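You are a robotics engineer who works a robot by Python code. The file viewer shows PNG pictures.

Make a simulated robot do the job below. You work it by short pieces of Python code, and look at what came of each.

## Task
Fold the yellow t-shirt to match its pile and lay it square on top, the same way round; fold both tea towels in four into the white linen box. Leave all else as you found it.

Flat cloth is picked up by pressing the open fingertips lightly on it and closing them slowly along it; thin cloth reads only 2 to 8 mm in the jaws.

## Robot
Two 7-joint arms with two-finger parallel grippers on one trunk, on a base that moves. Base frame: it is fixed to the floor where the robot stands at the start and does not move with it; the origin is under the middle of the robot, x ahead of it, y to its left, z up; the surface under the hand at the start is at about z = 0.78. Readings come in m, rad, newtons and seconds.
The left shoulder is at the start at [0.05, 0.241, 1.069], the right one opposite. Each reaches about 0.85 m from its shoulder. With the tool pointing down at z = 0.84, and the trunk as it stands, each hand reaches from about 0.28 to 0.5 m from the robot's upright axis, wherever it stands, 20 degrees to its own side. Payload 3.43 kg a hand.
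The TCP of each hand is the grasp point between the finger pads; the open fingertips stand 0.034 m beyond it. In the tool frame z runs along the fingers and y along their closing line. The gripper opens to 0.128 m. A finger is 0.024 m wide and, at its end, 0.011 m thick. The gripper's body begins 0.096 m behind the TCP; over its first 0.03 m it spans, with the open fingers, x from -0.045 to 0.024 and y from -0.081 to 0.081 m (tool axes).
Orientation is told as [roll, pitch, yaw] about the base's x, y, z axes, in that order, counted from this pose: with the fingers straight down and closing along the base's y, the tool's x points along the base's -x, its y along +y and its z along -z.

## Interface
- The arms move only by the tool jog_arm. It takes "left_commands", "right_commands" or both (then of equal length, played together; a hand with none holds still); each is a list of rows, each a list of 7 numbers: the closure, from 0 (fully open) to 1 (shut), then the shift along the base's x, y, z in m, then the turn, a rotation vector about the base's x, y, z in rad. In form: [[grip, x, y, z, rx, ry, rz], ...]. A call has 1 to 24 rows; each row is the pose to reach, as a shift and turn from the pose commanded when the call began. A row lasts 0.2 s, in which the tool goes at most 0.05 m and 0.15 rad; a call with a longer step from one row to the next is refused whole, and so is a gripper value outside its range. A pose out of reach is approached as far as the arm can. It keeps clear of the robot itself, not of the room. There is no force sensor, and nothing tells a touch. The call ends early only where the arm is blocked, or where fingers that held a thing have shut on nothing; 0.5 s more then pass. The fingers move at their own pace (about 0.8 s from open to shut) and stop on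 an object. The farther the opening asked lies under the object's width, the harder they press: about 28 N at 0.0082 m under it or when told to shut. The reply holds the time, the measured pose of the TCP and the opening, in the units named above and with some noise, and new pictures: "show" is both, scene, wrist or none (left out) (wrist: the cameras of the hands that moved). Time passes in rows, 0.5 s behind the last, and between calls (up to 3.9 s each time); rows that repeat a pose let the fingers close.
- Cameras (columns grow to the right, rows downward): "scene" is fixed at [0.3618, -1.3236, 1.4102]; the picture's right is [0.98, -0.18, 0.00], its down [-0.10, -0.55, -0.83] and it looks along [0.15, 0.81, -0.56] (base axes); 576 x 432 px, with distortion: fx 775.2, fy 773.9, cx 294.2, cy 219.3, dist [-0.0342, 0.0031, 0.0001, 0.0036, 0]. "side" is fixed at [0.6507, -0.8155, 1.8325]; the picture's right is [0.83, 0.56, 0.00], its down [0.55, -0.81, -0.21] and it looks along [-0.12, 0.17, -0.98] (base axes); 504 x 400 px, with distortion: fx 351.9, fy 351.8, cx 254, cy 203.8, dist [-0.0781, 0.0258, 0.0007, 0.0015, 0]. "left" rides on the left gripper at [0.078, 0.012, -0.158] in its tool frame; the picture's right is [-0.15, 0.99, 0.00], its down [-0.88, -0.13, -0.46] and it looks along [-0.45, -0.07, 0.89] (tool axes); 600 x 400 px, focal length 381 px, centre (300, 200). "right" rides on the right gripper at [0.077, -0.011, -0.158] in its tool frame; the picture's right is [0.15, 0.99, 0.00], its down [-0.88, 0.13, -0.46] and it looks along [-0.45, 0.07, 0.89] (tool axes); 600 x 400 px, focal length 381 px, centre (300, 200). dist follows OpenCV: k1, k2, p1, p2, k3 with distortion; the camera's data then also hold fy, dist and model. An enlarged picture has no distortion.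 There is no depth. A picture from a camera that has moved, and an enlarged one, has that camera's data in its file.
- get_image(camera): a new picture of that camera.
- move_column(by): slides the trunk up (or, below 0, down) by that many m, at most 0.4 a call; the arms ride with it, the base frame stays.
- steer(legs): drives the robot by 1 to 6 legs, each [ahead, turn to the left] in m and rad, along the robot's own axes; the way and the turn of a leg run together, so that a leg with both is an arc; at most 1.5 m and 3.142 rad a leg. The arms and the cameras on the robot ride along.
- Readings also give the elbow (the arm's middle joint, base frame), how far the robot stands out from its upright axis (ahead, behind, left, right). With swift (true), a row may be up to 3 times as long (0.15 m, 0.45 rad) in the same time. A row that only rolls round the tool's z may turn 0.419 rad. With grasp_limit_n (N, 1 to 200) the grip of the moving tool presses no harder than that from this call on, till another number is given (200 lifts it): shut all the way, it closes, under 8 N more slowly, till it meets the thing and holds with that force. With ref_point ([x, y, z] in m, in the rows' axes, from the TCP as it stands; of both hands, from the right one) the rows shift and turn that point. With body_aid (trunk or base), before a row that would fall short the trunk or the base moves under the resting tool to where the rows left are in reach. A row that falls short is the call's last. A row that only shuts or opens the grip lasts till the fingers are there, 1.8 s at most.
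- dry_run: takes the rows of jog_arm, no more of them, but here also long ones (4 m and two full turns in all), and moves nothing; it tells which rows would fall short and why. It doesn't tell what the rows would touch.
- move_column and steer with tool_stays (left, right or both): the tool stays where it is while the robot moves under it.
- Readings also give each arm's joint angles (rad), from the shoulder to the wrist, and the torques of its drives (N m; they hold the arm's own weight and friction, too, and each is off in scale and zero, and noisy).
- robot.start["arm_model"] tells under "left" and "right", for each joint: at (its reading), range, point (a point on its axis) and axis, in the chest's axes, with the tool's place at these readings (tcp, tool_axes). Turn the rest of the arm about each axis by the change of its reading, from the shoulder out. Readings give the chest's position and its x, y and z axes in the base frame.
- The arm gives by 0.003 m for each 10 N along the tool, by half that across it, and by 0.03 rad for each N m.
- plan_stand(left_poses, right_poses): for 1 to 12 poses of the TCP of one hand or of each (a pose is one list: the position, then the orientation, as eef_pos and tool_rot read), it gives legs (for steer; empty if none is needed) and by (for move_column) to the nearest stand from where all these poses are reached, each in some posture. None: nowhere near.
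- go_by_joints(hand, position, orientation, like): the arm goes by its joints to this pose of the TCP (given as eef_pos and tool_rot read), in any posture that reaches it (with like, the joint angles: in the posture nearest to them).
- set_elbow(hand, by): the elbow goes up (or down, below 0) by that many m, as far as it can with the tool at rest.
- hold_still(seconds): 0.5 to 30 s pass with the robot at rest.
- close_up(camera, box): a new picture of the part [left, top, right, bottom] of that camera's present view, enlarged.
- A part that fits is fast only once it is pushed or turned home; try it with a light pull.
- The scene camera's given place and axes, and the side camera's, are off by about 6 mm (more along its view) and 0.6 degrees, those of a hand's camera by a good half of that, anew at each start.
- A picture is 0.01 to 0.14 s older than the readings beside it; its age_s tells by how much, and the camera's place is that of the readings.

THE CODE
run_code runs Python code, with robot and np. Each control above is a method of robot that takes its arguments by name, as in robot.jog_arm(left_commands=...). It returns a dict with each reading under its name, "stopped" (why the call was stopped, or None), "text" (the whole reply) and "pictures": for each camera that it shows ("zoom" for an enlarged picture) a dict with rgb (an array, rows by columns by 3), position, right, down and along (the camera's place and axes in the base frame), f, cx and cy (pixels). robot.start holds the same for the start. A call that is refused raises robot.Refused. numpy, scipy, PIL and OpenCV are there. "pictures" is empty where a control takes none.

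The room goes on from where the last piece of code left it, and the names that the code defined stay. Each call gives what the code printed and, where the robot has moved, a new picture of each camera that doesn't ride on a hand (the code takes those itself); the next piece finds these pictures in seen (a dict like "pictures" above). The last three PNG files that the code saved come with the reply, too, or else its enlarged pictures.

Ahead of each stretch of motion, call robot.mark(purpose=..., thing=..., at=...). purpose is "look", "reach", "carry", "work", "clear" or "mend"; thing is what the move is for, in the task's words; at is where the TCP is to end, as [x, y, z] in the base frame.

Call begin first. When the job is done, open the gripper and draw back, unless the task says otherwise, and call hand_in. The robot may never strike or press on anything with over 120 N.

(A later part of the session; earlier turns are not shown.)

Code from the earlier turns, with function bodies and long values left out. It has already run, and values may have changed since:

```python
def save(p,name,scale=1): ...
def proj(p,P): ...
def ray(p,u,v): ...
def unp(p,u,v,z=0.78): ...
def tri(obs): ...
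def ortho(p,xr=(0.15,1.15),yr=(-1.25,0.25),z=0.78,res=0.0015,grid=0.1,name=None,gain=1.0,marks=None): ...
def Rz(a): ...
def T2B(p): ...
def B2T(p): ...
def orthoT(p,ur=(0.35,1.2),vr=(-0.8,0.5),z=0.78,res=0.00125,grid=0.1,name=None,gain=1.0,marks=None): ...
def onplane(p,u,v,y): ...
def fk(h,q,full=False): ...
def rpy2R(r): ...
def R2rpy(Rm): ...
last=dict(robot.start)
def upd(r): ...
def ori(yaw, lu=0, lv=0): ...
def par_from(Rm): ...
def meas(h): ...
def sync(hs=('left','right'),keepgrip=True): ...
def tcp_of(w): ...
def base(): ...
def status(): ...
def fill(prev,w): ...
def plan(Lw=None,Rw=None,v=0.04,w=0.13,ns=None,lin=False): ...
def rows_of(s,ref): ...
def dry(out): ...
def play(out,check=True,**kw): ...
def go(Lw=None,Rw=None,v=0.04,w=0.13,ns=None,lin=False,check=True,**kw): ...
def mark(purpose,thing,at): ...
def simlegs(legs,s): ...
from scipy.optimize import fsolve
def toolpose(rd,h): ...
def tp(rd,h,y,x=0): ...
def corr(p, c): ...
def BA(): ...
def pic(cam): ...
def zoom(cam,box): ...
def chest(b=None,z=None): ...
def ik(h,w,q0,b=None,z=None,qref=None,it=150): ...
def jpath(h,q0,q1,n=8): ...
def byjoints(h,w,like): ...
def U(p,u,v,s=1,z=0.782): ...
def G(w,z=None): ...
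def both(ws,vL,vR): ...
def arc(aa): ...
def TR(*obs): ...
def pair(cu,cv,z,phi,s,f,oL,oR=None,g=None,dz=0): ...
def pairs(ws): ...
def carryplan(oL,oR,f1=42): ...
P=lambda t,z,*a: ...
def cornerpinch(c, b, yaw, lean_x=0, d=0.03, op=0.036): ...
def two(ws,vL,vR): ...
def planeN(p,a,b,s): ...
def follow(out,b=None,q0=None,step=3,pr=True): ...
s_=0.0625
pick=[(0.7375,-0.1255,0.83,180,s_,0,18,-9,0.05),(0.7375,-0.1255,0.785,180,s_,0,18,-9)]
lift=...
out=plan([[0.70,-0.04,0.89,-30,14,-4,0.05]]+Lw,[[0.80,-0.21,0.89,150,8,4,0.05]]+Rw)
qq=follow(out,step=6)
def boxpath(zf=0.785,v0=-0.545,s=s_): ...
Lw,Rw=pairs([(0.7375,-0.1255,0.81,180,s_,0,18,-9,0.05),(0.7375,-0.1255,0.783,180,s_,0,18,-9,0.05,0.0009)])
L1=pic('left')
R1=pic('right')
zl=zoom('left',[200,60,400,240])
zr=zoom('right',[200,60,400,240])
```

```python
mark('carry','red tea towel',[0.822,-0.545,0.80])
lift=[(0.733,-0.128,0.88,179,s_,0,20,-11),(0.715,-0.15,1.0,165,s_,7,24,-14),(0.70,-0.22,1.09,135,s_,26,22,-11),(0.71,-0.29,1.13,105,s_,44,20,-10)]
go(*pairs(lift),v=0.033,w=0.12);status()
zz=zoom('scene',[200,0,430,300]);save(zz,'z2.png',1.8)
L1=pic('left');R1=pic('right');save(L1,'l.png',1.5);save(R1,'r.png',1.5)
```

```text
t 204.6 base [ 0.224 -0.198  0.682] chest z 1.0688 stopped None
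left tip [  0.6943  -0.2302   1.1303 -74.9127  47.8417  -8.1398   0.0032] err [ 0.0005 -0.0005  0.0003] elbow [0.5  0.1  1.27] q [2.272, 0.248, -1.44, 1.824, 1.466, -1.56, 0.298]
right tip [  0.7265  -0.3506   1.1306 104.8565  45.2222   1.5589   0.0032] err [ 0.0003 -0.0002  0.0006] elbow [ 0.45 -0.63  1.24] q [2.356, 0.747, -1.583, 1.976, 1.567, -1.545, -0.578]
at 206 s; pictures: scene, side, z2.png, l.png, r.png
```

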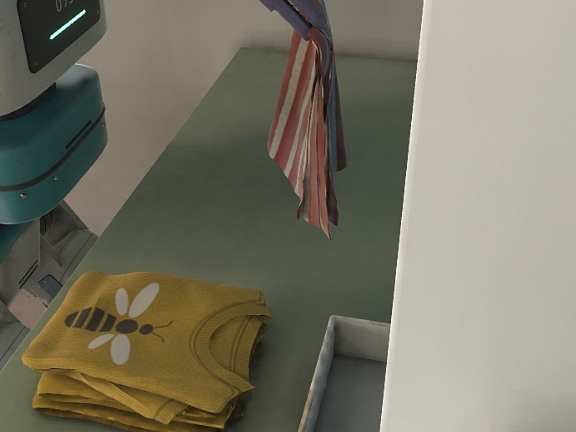

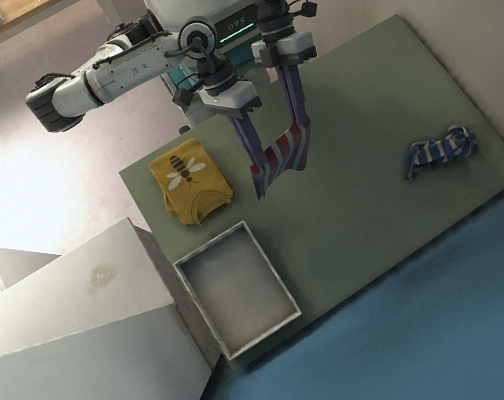

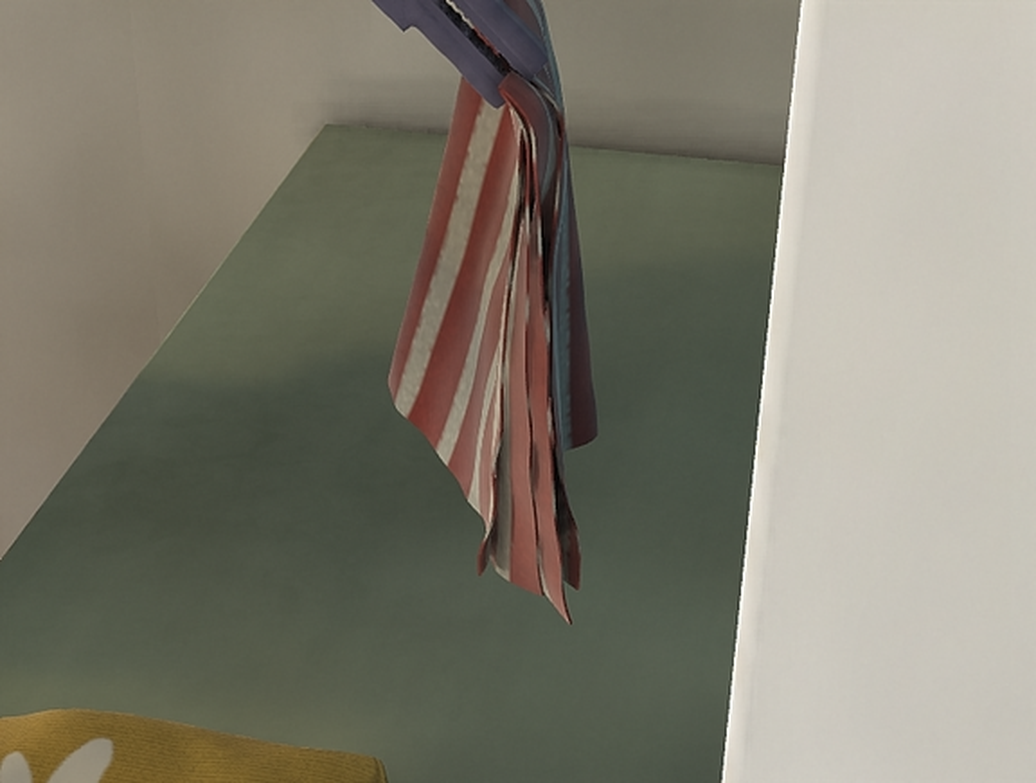

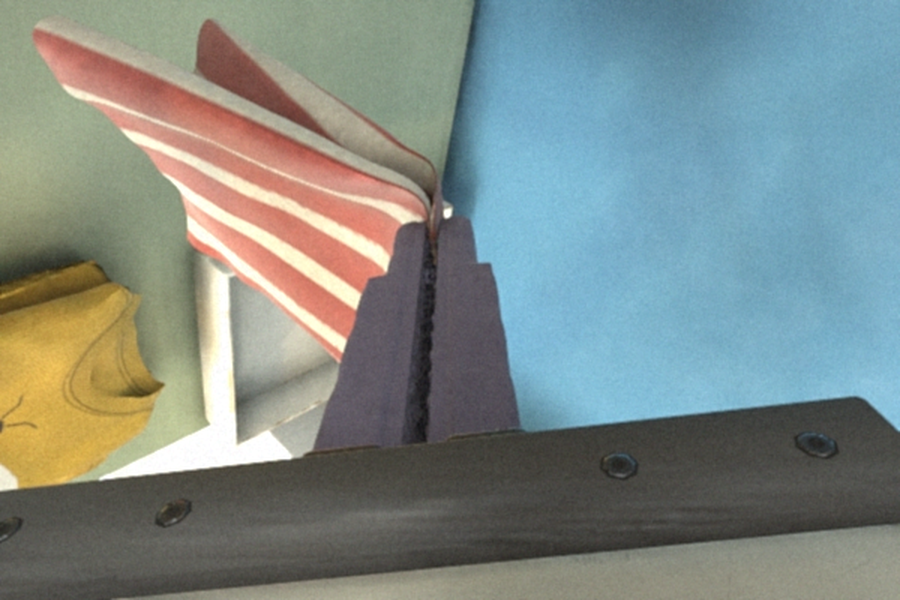

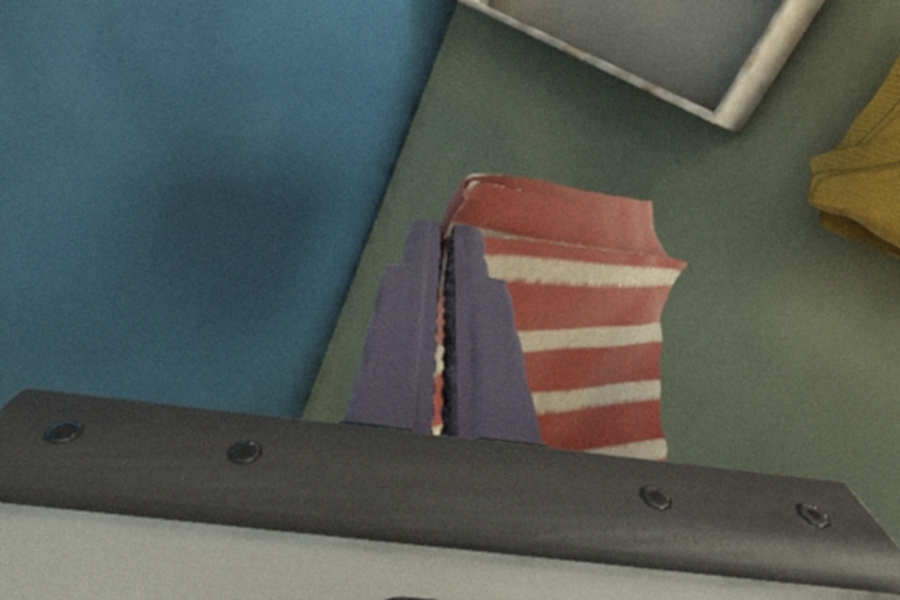

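```python
b=base();h0=np.radians(b[2]);hT=np.radians(-15)
mk=lambda x:[[-0.15,0.0],[0.0,float(x[0]-h0)],[float(x[1]),float(hT-x[0])]]
x=fsolve(lambda x:np.array(simlegs(mk(x),b)[:2])-[0.222,-0.29],[-0.75,0.17]);print(mk(x),simlegs(mk(x),b))
r=upd(robot.steer(legs=mk(x)));print(r['stopped']);sync();status()
Lw,Rw=pairs([(0.85,-0.535,1.125,90,s_,58,22,-10)]+boxpath())
out=plan(Lw,Rw);print(dry(out));follow(out,step=4);
```

```text
[[-0.15, 0.0], [0.0, -0.8448789878248529], [0.1758521369853925, 0.5711818965550417]] (np.float64(0.22200000000000003), np.float64(-0.29), np.float64(-15.000000000000002))
None
t 211.9 base [  0.222  -0.301 -15.247] chest z 1.0688 stopped None
left tip [  0.6652  -0.453    1.1295 -91.0958  43.7719 -20.6466   0.0032] err [0. 0. 0.] elbow [ 0.57 -0.08  1.27] q [2.274, 0.244, -1.442, 1.82, 1.468, -1.567, 0.297]
right tip [  0.6627  -0.5779   1.1305  89.1103  43.9604 -10.6453   0.0032] err [0. 0. 0.] elbow [ 0.32 -0.78  1.24] q [2.351, 0.752, -1.58, 1.976, 1.566, -1.541, -0.588]
every row is in reach
left [  0.67  -0.45   1.13 -91.1   43.77 -20.65] [ 2.27  0.24 -1.44  1.82  1.47 -1.57  0.3 ] 0.0 el [ 0.57 -0.08  1.27] cam [ 0.54 -0.3   1.23]
left [  0.81  -0.47   1.13 -90.06  55.54 -21.69] [ 2.15  0.26 -1.63  1.62  1.12 -1.34  0.15] 0.0 el [ 0.6  -0.09  1.23] cam [ 0.67 -0.31  1.2 ]
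left [  0.99  -0.48   1.11 -90.    65.61 -23.45] [ 1.94  0.16 -1.75  1.1   0.88 -0.93 -0.02] 0.0 el [ 0.62 -0.12  1.18] cam [ 0.83 -0.32  1.14]
left [  1.02  -0.48   1.01 -90.    65.   -24.  ] [ 1.77  0.13 -1.82  1.02  0.72 -0.79  0.09] 0.0 el [ 0.63 -0.13  1.13] cam [ 0.87 -0.33  1.05]
left [  0.94  -0.48   0.94 -90.    46.   -22.  ] [ 1.78  0.2  -1.76  1.2   1.06 -0.95 -0.05] 0.0 el [ 0.64 -0.11  1.13] cam [ 0.81 -0.32  1.04]
left [  0.86  -0.48   0.86 -90.    23.26 -21.  ] [ 1.69  0.22 -1.69  1.21  1.41 -1.06 -0.23] 0.0 el [ 0.64 -0.11  1.1 ] cam [ 0.79 -0.32  0.99]
left [  0.82  -0.48   0.8  -90.     9.   -21.  ] [ 1.57  0.19 -1.64  1.07  1.6  -1.11 -0.42] 0.0 el [ 0.64 -0.12  1.07] cam [ 0.79 -0.32  0.95]
right [  0.66  -0.58   1.13  89.11  43.96 -10.65] [ 2.35  0.75 -1.58  1.98  1.57 -1.54 -0.59] 0.0 el [ 0.32 -0.78  1.24] cam [ 0.52 -0.64  1.29]
right [  0.81  -0.59   1.13  89.95  55.56 -10.04] [ 2.16  0.62 -1.68  1.68  1.23 -1.22 -0.67] 0.0 el [ 0.38 -0.76  1.21] cam [ 0.64 -0.66  1.25]
right [  0.99  -0.61   1.11  90.    65.6  -10.  ] [ 1.91  0.27 -1.71  0.98  1.08 -0.8  -0.84] 0.0 el [ 0.47 -0.68  1.17] cam [ 0.8  -0.68  1.2 ]
right [  1.02  -0.61   1.01  90.    65.   -10.  ] [ 1.75  0.19 -1.77  0.84  0.97 -0.65 -0.77] 0.0 el [ 0.49 -0.66  1.12] cam [ 0.83 -0.68  1.11]
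right [ 0.94 -0.61  0.94 90.   46.   -9.  ] [ 1.79  0.31 -1.77  1.08  1.22 -0.95 -0.89] 0.0 el [ 0.47 -0.69  1.13] cam [ 0.79 -0.68  1.1 ]
right [ 0.86 -0.61  0.86 90.   23.26 -9.  ] [ 1.74  0.29 -1.78  1.06  1.45 -1.24 -1.03] 0.0 el [ 0.48 -0.69  1.12] cam [ 0.78 -0.68  1.06]
right [ 0.82 -0.61  0.8  90.    9.   -9.  ] [ 1.65  0.18 -1.79  0.84  1.56 -1.38 -1.17] 0.0 el [ 0.49 -0.66  1.09] cam [ 0.79 -0.68  1.01]
at 212 s; pictures: scene, side
```

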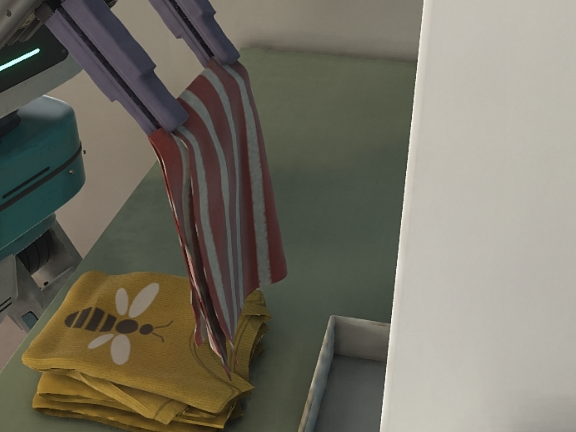

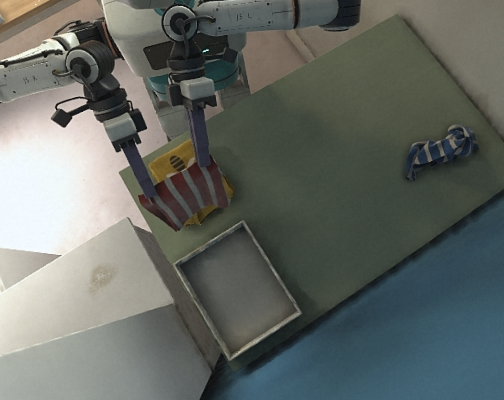

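```python
v0=-0.538
go(*pairs([(0.85,-0.532,1.12,90,s_,56,22,-10),(0.98,v0,1.095,90,s_,63,22,-10),(1.02,v0,1.085,90,s_,64,22,-10)]),v=[0.04,0.032,0.014]);status()
```

```text
t 217.5 base [  0.222  -0.301 -15.247] chest z 1.068 stopped None
left tip [  1.02    -0.475    1.0853 -90.1941  64.1036 -22.1407   0.0032] err [0.     0.0005 0.0003] elbow [ 0.62 -0.14  1.16] q [1.88, 0.106, -1.747, 0.927, 0.93, -0.857, -0.147]
right tip [  1.0204  -0.6008   1.085   89.9741  64.0022 -10.0212   0.0032] err [ 0.0004 -0.0003  0.    ] elbow [ 0.49 -0.63  1.15] q [1.84, 0.115, -1.679, 0.689, 1.162, -0.75, -1.016]
at 218 s; pictures: scene, side
```

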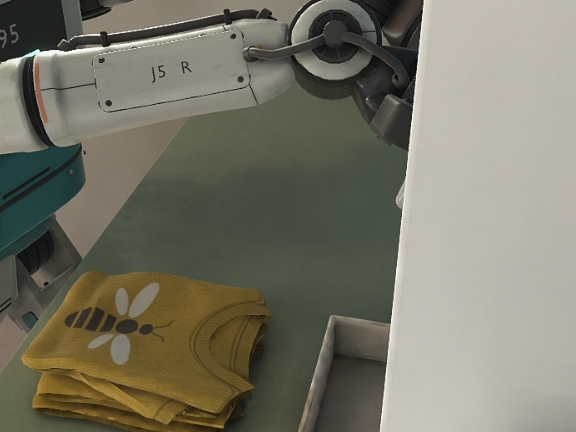

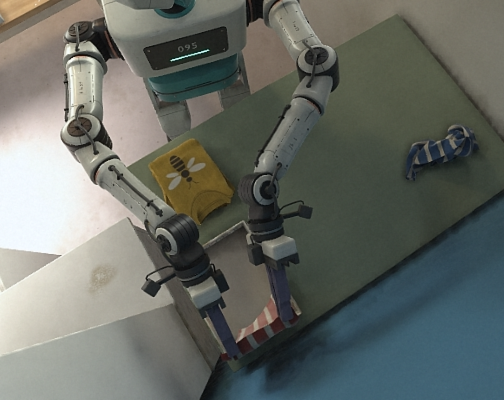

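```python
z=zoom('side',[160,230,330,400]);save(z,'z1.png',2)
L1=pic('left');R1=pic('right');save(L1,'l.png',1.5);save(R1,'r.png',1.5)
```

```text
at 220 s; pictures: z1.png, l.png, r.png
```

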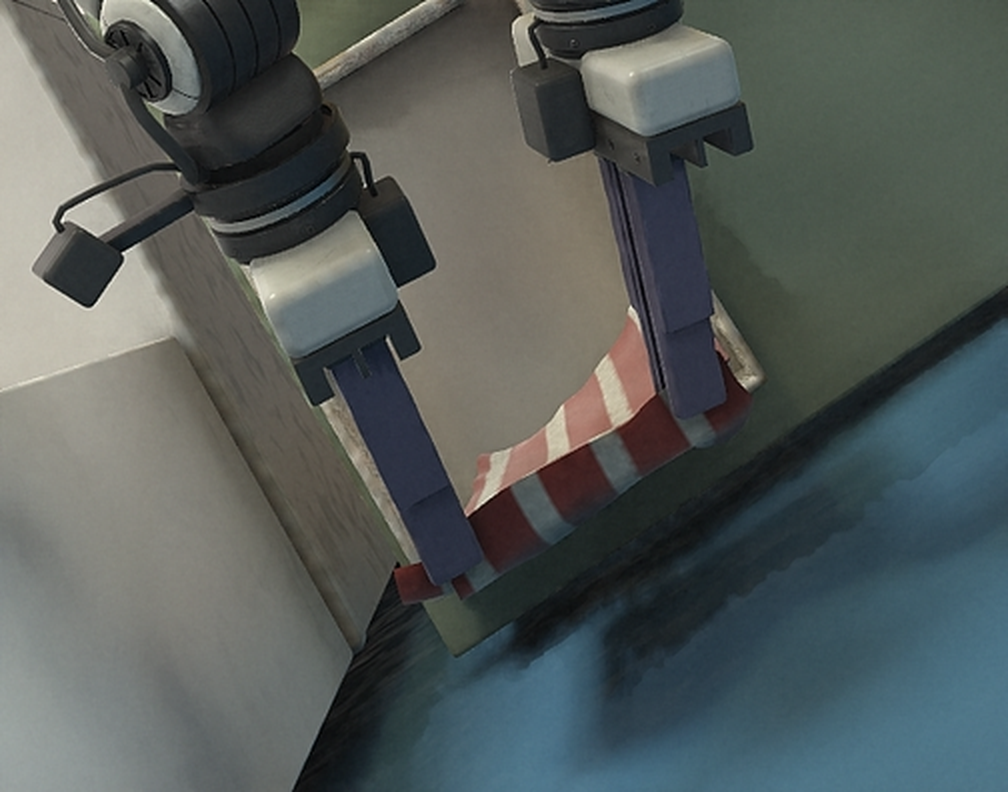

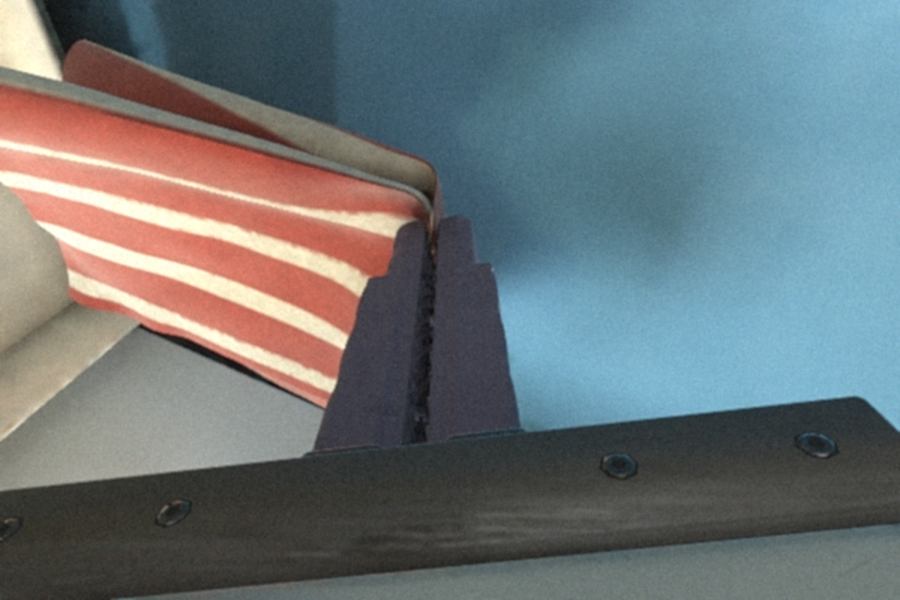

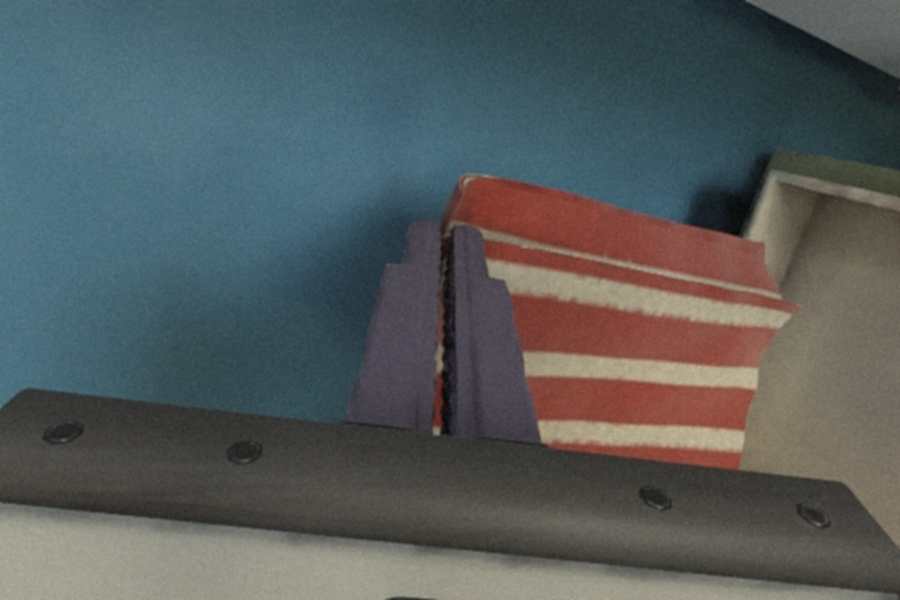

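```python
print('near left',U(z,632,310,2,0.868),'near right',TR((z,480,455,2),(R1,800,308,1.5)),'far left',U(L1,72,45,1.5,0.868),'inner right',U(R1,765,243,1.5,0.866))
```

```text
near left [ 0.9887 -0.4747  0.868 ] near right (array([ 1.011 , -0.593 ,  0.8577]), np.float64(0.5)) far left [ 1.0599 -0.4607  0.868 ] inner right [ 1.0398 -0.6209  0.866 ]
at 220 s; pictures: none, as the robot has not moved
```

```python
ws=[(1.026,v0,1.04,90,s_,64,22,-10),(1.012,v0,1.012,90,s_,62,22,-10),(0.975,v0,0.985,90,s_,55,22,-10),(0.93,v0,0.943,90,s_,44,21,-9),(0.875,v0,0.88,90,s_,28,20,-9),(0.845,v0,0.84,90,s_,17,19,-9)]
go(*pairs(ws),v=[0.02,0.018,0.025,0.028,0.028,0.02]);status()
z=zoom('side',[160,210,320,375]);save(z,'z1.png',2)
L1=pic('left');R1=pic('right');save(L1,'l.png',1.5);save(R1,'r.png',1.5)
```

```text
t 223.8 base [  0.222  -0.301 -15.247] chest z 1.0689 stopped None
left tip [  0.8446  -0.4764   0.8401 -90.1685  17.1577 -19.2591   0.0032] err [-0.0004 -0.0009  0.0001] elbow [ 0.64 -0.12  1.09] q [1.649, 0.201, -1.658, 1.147, 1.497, -1.119, -0.325]
right tip [ 0.845  -0.6003  0.8399 90.0192 16.8818 -9.0062  0.0032] err [ 0.      0.0002 -0.0001] elbow [ 0.49 -0.67  1.11] q [1.709, 0.223, -1.765, 0.948, 1.501, -1.323, -1.089]
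at 224 s; pictures: scene, side, z1.png, l.png, r.png
```

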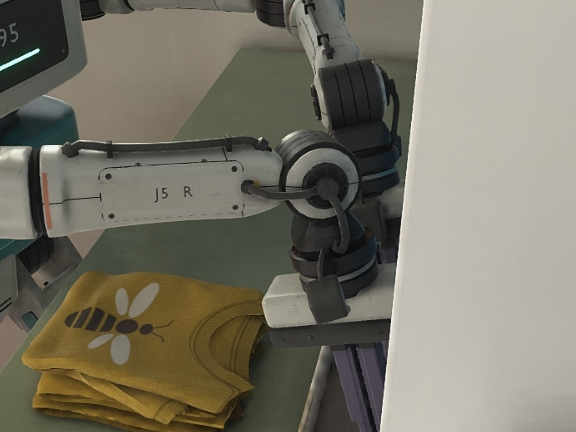

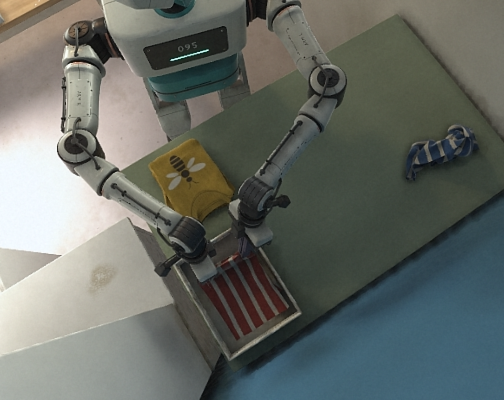

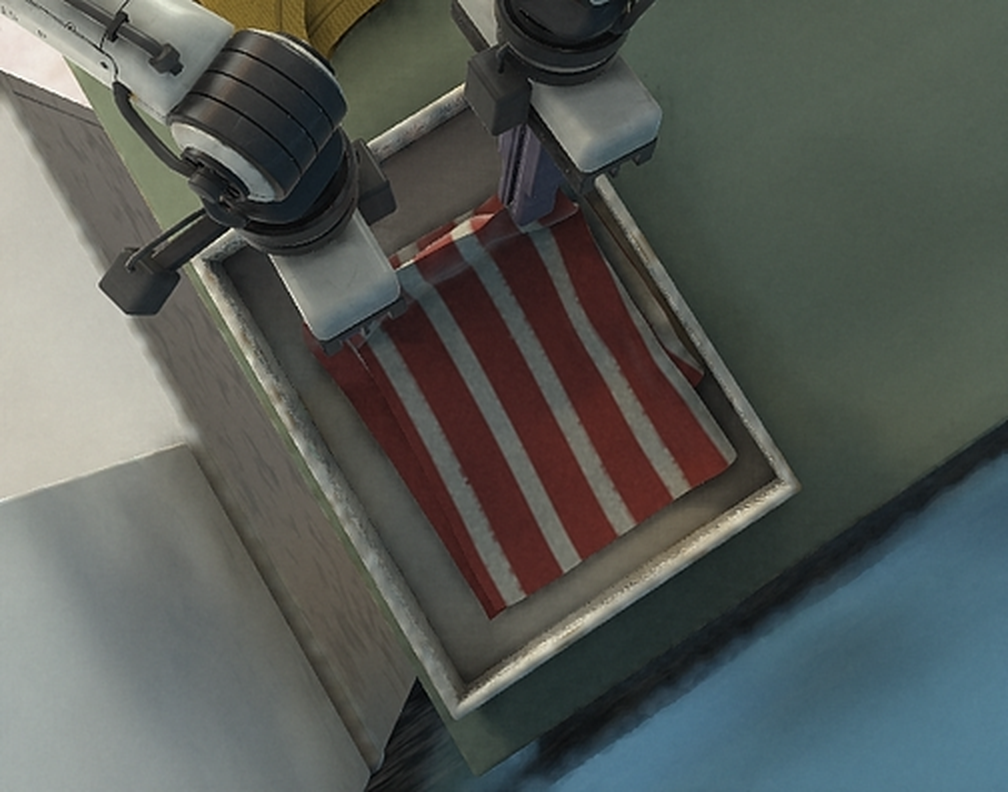

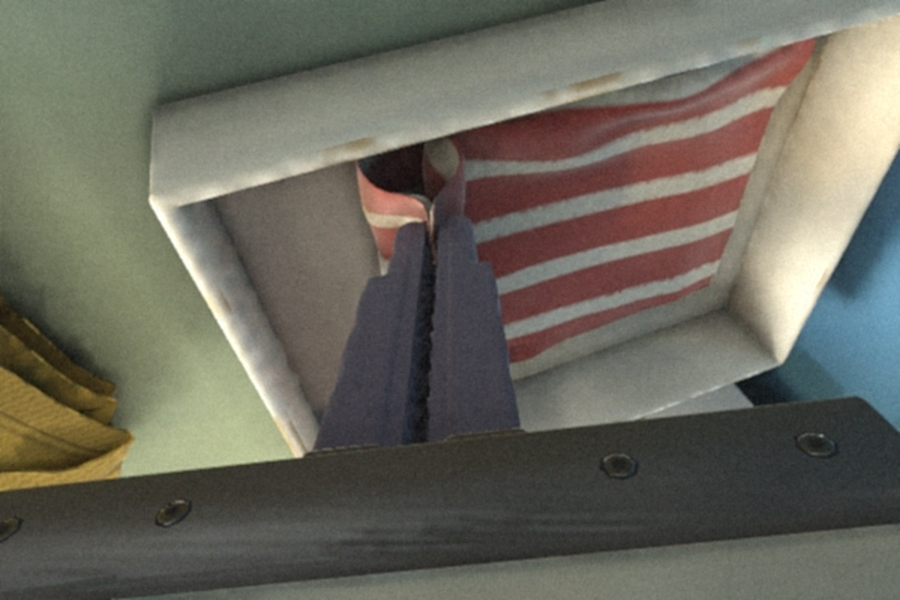

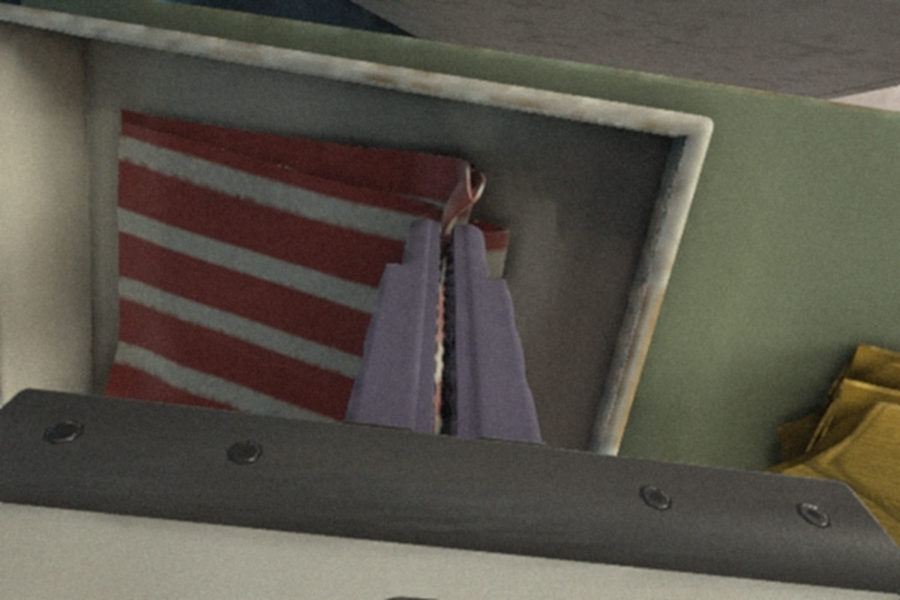

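```python
mark('mend','red tea towel',[0.815,v0,0.80])
v0=-0.542
ws=[(0.90,v0,0.92,89,s_,34,20,-9),(0.975,v0,1.0,86,s_,56,22,-10),(1.025,v0,1.032,82,s_,67,22,-10),(1.053,v0,1.033,79,s_,72,21,-11)]
out=plan(*pairs(ws),v=[0.03,0.03,0.022,0.012]);print(dry(out));follow(out,step=30);play(out);status()
```

```text
every row is in reach
left [  0.84  -0.48   0.84 -90.    17.   -19.  ] [ 1.65  0.2  -1.66  1.14  1.5  -1.12 -0.33] 0.0 el [ 0.64 -0.12  1.09] cam [ 0.79 -0.32  0.99]
left [   1.06   -0.48    1.03 -101.     66.67  -34.35] [ 1.72  0.14 -1.8   0.81  0.74 -0.49 -0.13] 0.0 el [ 0.64 -0.13  1.11] cam [ 0.93 -0.3   1.06]
right [ 0.84 -0.6   0.84 90.   17.   -9.  ] [ 1.71  0.23 -1.77  0.95  1.5  -1.32 -1.09] 0.0 el [ 0.49 -0.67  1.11] cam [ 0.78 -0.67  1.04]
right [  1.04  -0.6    1.03  79.    68.58 -24.54] [ 1.73 -0.02 -1.85  0.62  0.75 -0.72 -0.46] 0.0 el [ 0.51 -0.6   1.11] cam [ 0.83 -0.63  1.11]
t 227.0 base [  0.222  -0.301 -15.247] chest z 1.0682 stopped None
left tip [   1.0648   -0.4805    1.0326 -101.0747   66.8508  -34.1224    0.0032] err [-0.0002  0.0001 -0.0004] elbow [ 0.64 -0.13  1.11] q [1.71, 0.138, -1.765, 0.815, 0.717, -0.504, -0.15]
right tip [  1.0414  -0.6026   1.0327  78.6532  68.5753 -24.692    0.0032] err [ 0.0003  0.0007 -0.0003] elbow [ 0.51 -0.6   1.11] q [1.726, -0.017, -1.82, 0.611, 0.733, -0.733, -0.473]
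at 227 s; pictures: scene, side
```

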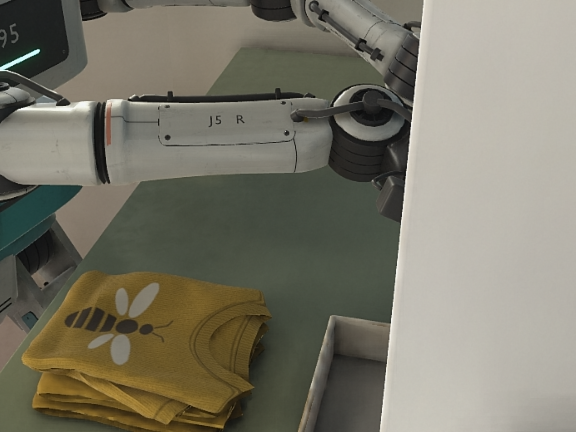

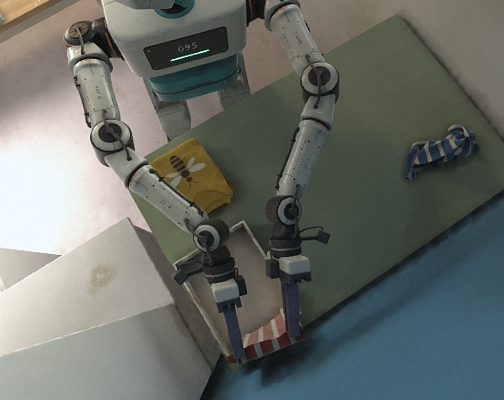

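```python
z=zoom('side',[160,230,330,400]);save(z,'z1.png',2)
L1=pic('left');R1=pic('right');save(L1,'l.png',1.5);save(R1,'r.png',1.5)
```

```text
at 227 s; pictures: z1.png, l.png, r.png
```

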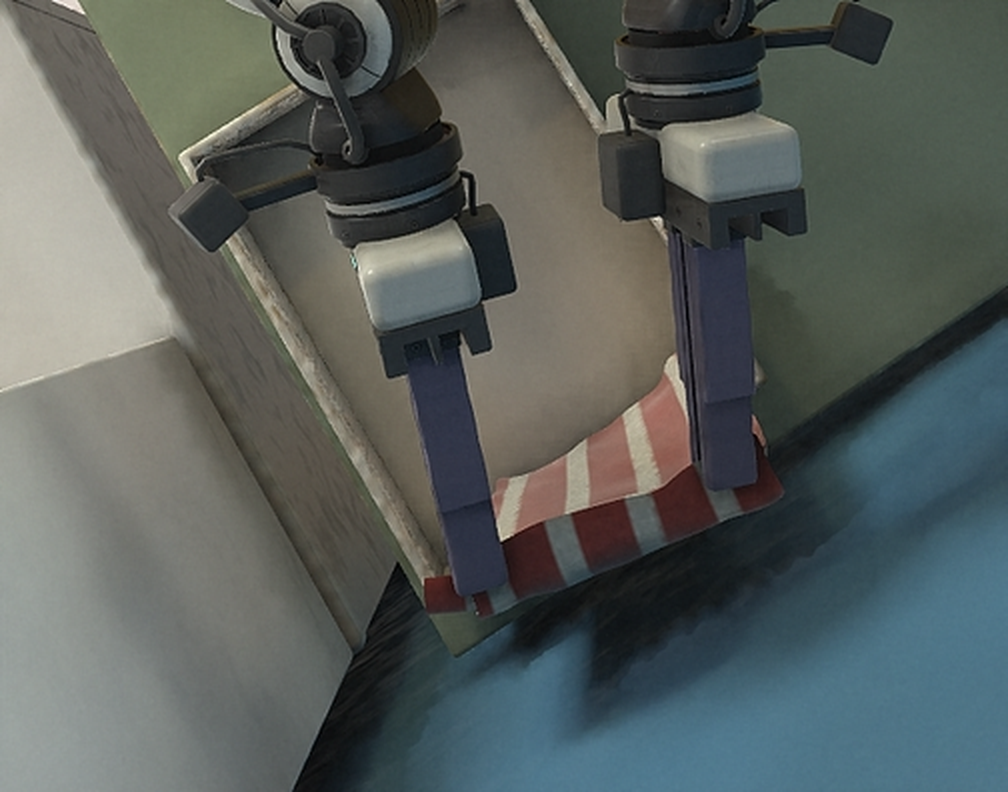

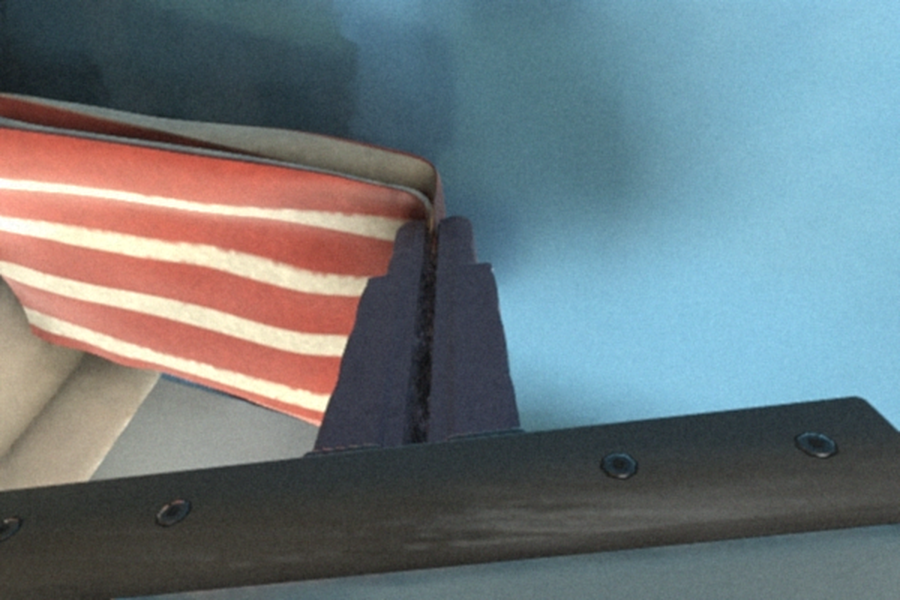

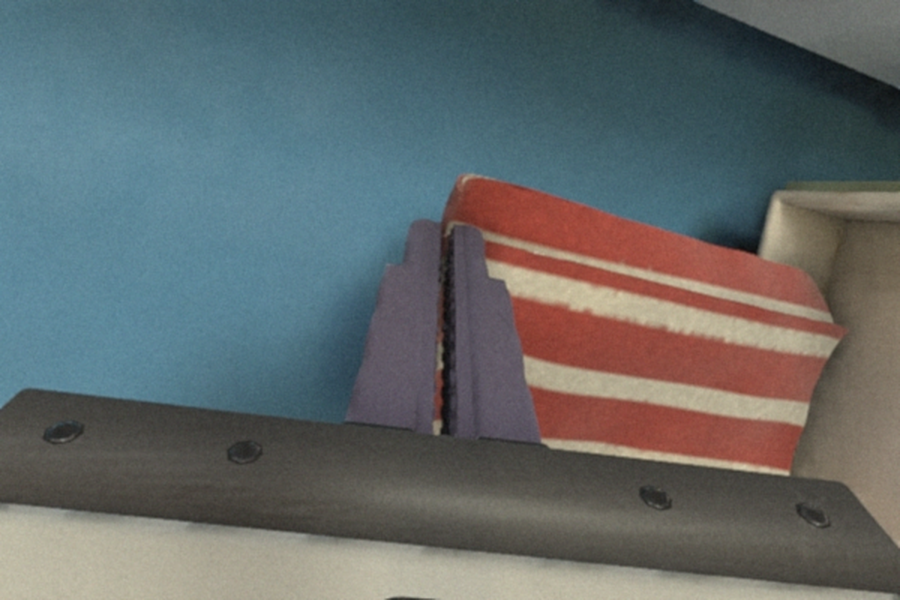

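```python
print(U(z,672,357,2,0.815),TR((z,500,480,2),(R1,846,330,1.5)))
mark('carry','red tea towel',[0.815,v0,0.80])
ws=[(1.05,v0,1.008,80,s_,71,21,-11),(1.02,v0,0.993,83,s_,65,21,-10),(0.98,v0,0.965,87,s_,55,21,-10),(0.935,v0,0.922,90,s_,43,21,-9),(0.88,v0,0.865,90,s_,27,20,-9),(0.84,v0,0.826,90,s_,14,19,-9)]
go(*pairs(ws),v=[0.013,0.02,0.025,0.028,0.028,0.02]);status()
z=zoom('side',[160,210,320,375]);save(z,'z1.png',2)
L1=pic('left');R1=pic('right');save(L1,'l.png',1.5);save(R1,'r.png',1.5)
```

```text
[ 1.0291 -0.4683  0.815 ] (array([ 1.0349, -0.5966,  0.8082]), np.float64(0.6))
t 230.7 base [  0.222  -0.301 -15.247] chest z 1.0687 stopped None
left tip [  0.8399  -0.4798   0.8263 -89.9933  14.0804 -18.9905   0.0029] err [-0.0001 -0.0003  0.0003] elbow [ 0.64 -0.12  1.08] q [1.607, 0.173, -1.62, 1.08, 1.518, -1.15, -0.374]
right tip [ 0.8395 -0.6039  0.8256 90.0263 14.0986 -8.9655  0.0032] err [-0.0005  0.0006 -0.0004] elbow [ 0.49 -0.66  1.1 ] q [1.688, 0.201, -1.777, 0.892, 1.527, -1.342, -1.127]
at 231 s; pictures: scene, side, z1.png, l.png, r.png
```

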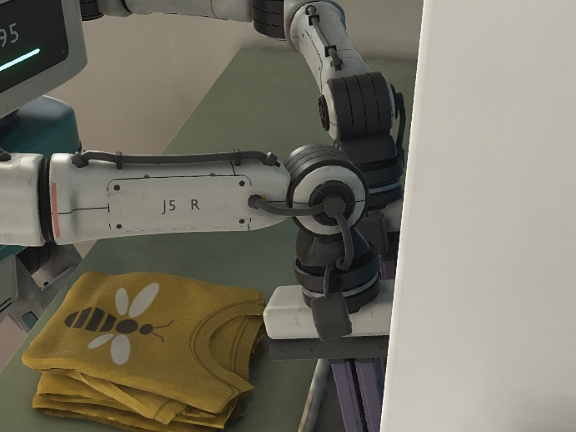

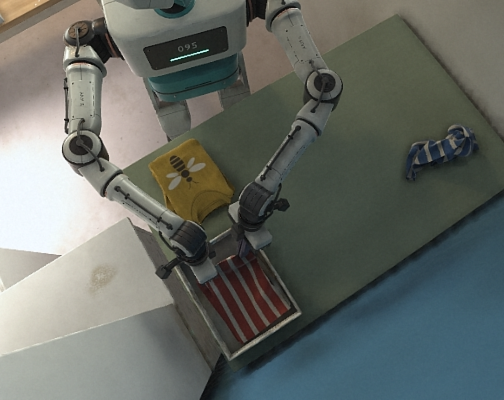

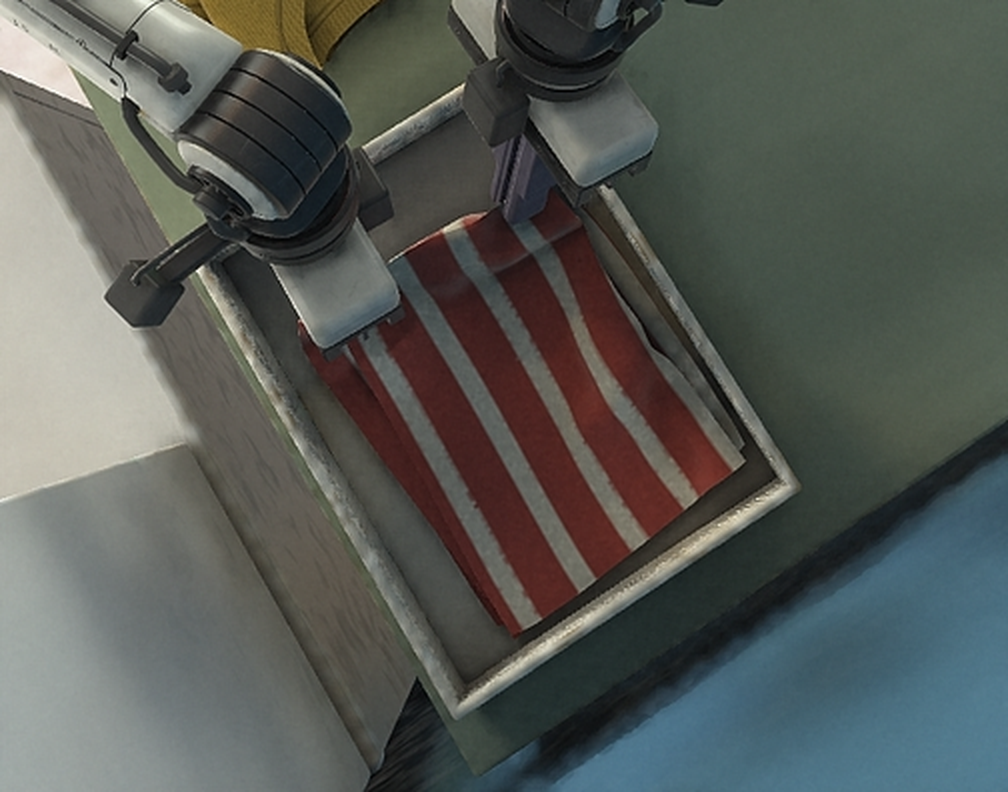

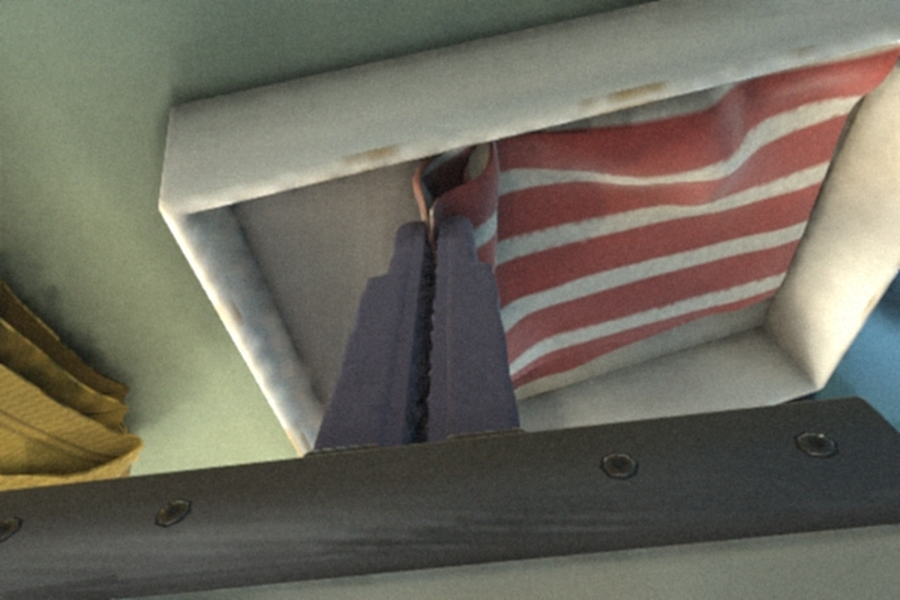

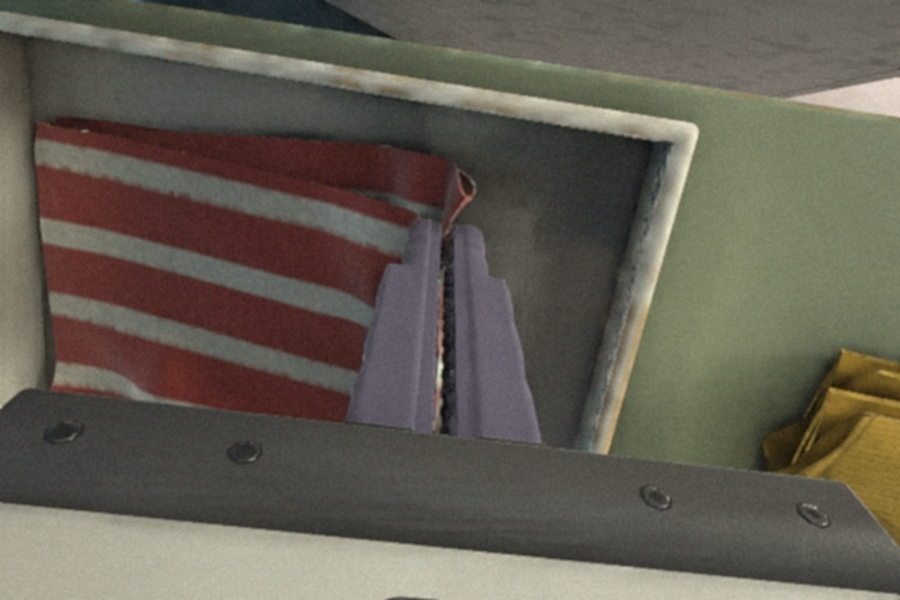

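```python
ws=[(0.824,v0,0.808,90,s_,9,19,-9,0.0),(0.817,v0,0.799,90,s_,7,19,-9,0.0)]
go(*pairs(ws),v=[0.012,0.008])
mark('clear','red tea towel',[0.78,-0.5,0.92])
ws=[(0.813,v0,0.799,90,s_,5,19,-9,0.018),(0.809,v0,0.806,90,s_,4,19,-9,0.02),(0.809,v0+0.002,0.86,90,s_,8,19,-8,0.024)]
Lw,Rw=pairs(ws);Lw.append([0.76,-0.36,0.93,-90,10,-10,0.036]);Rw.append([0.70,-0.60,0.93,90,10,0,0.036])
go(Lw,Rw,v=[0.01,0.006,0.025,0.04],ns=[3,1,0,0]);status()
z=zoom('side',[160,210,320,375]);save(z,'z1.png',2)
L1=pic('left');R1=pic('right');save(L1,'l.png',1.5);save(R1,'r.png',1.5)
```

```text
t 234.9 base [  0.222  -0.301 -15.247] chest z 1.0689 stopped None
left tip [  0.7606  -0.3598   0.9302 -89.9073   9.9912 -10.3501   0.0364] err [0.0006 0.0002 0.0002] elbow [ 0.63 -0.03  1.14] q [1.836, 0.48, -1.552, 1.552, 1.674, -1.503, -0.216]
right tip [ 0.7006 -0.6001  0.9301 89.7869 10.1981 -0.1531  0.036 ] err [ 0.0006 -0.0001  0.0001] elbow [ 0.41 -0.76  1.15] q [1.899, 0.621, -1.642, 1.534, 1.723, -1.559, -0.92]
at 235 s; pictures: scene, side, z1.png, l.png, r.png
```

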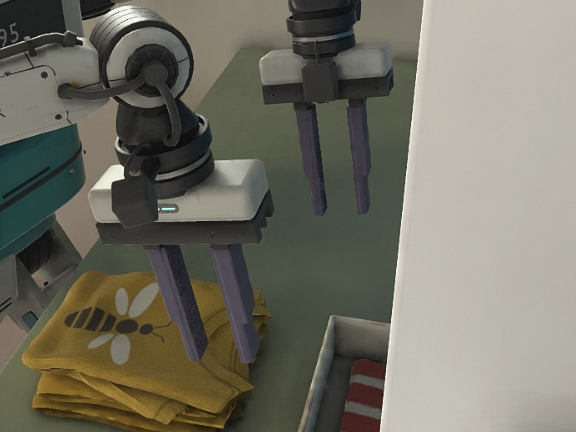

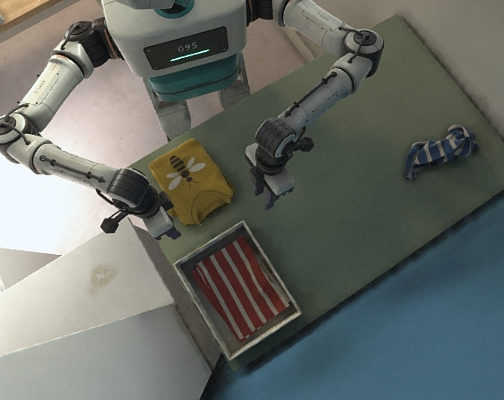

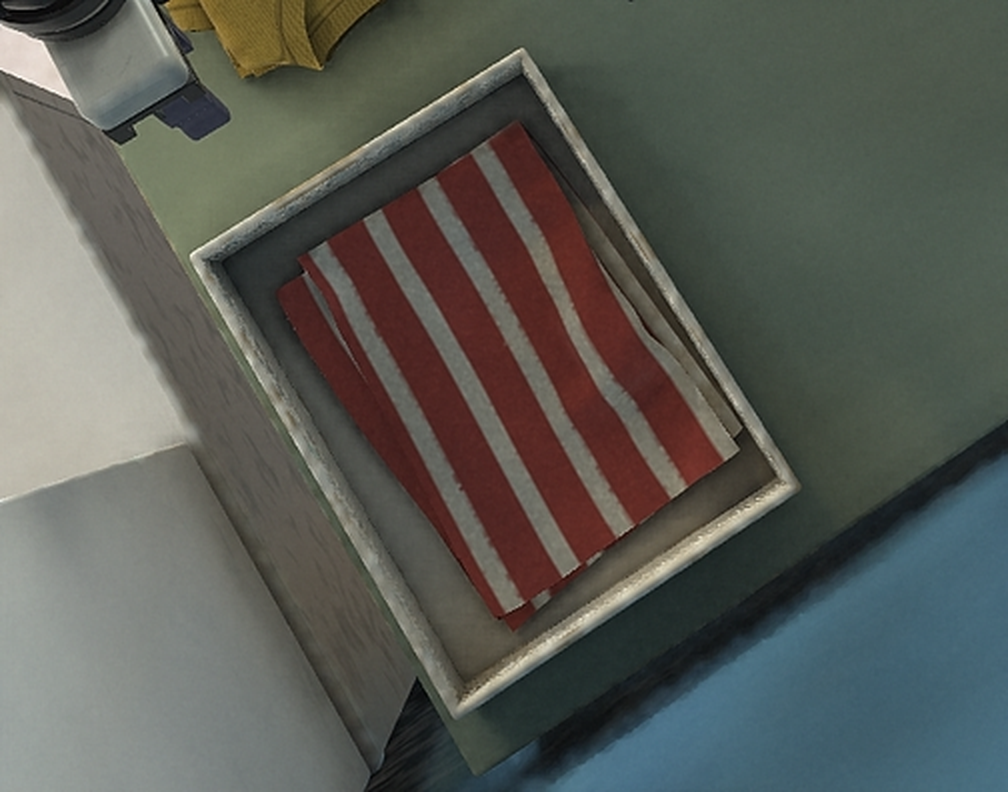

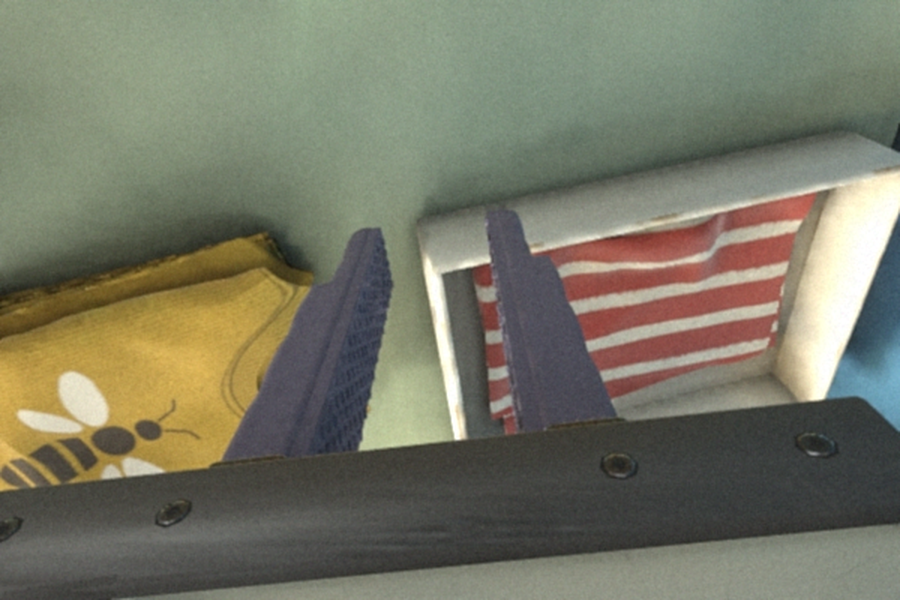

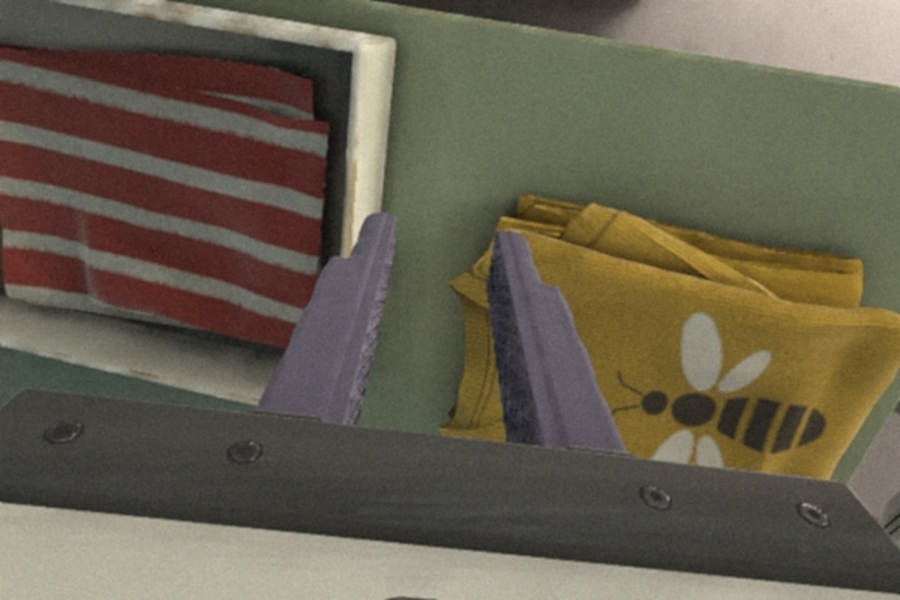

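```python
zb=zoom('side',[395,115,485,190]);save(zb,'z1.png',2)
orthoT(zb,ur=(0.80,1.02),vr=(0.04,0.40),z=0.785,res=0.0003,grid=0.05,name='o.png',gain=1.7);
zb2=zoom('side',[398,150,438,185]);save(zb2,'z2.png',1.6)
```

```text
at 235 s; pictures: z1.png, o.png, z2.png
```

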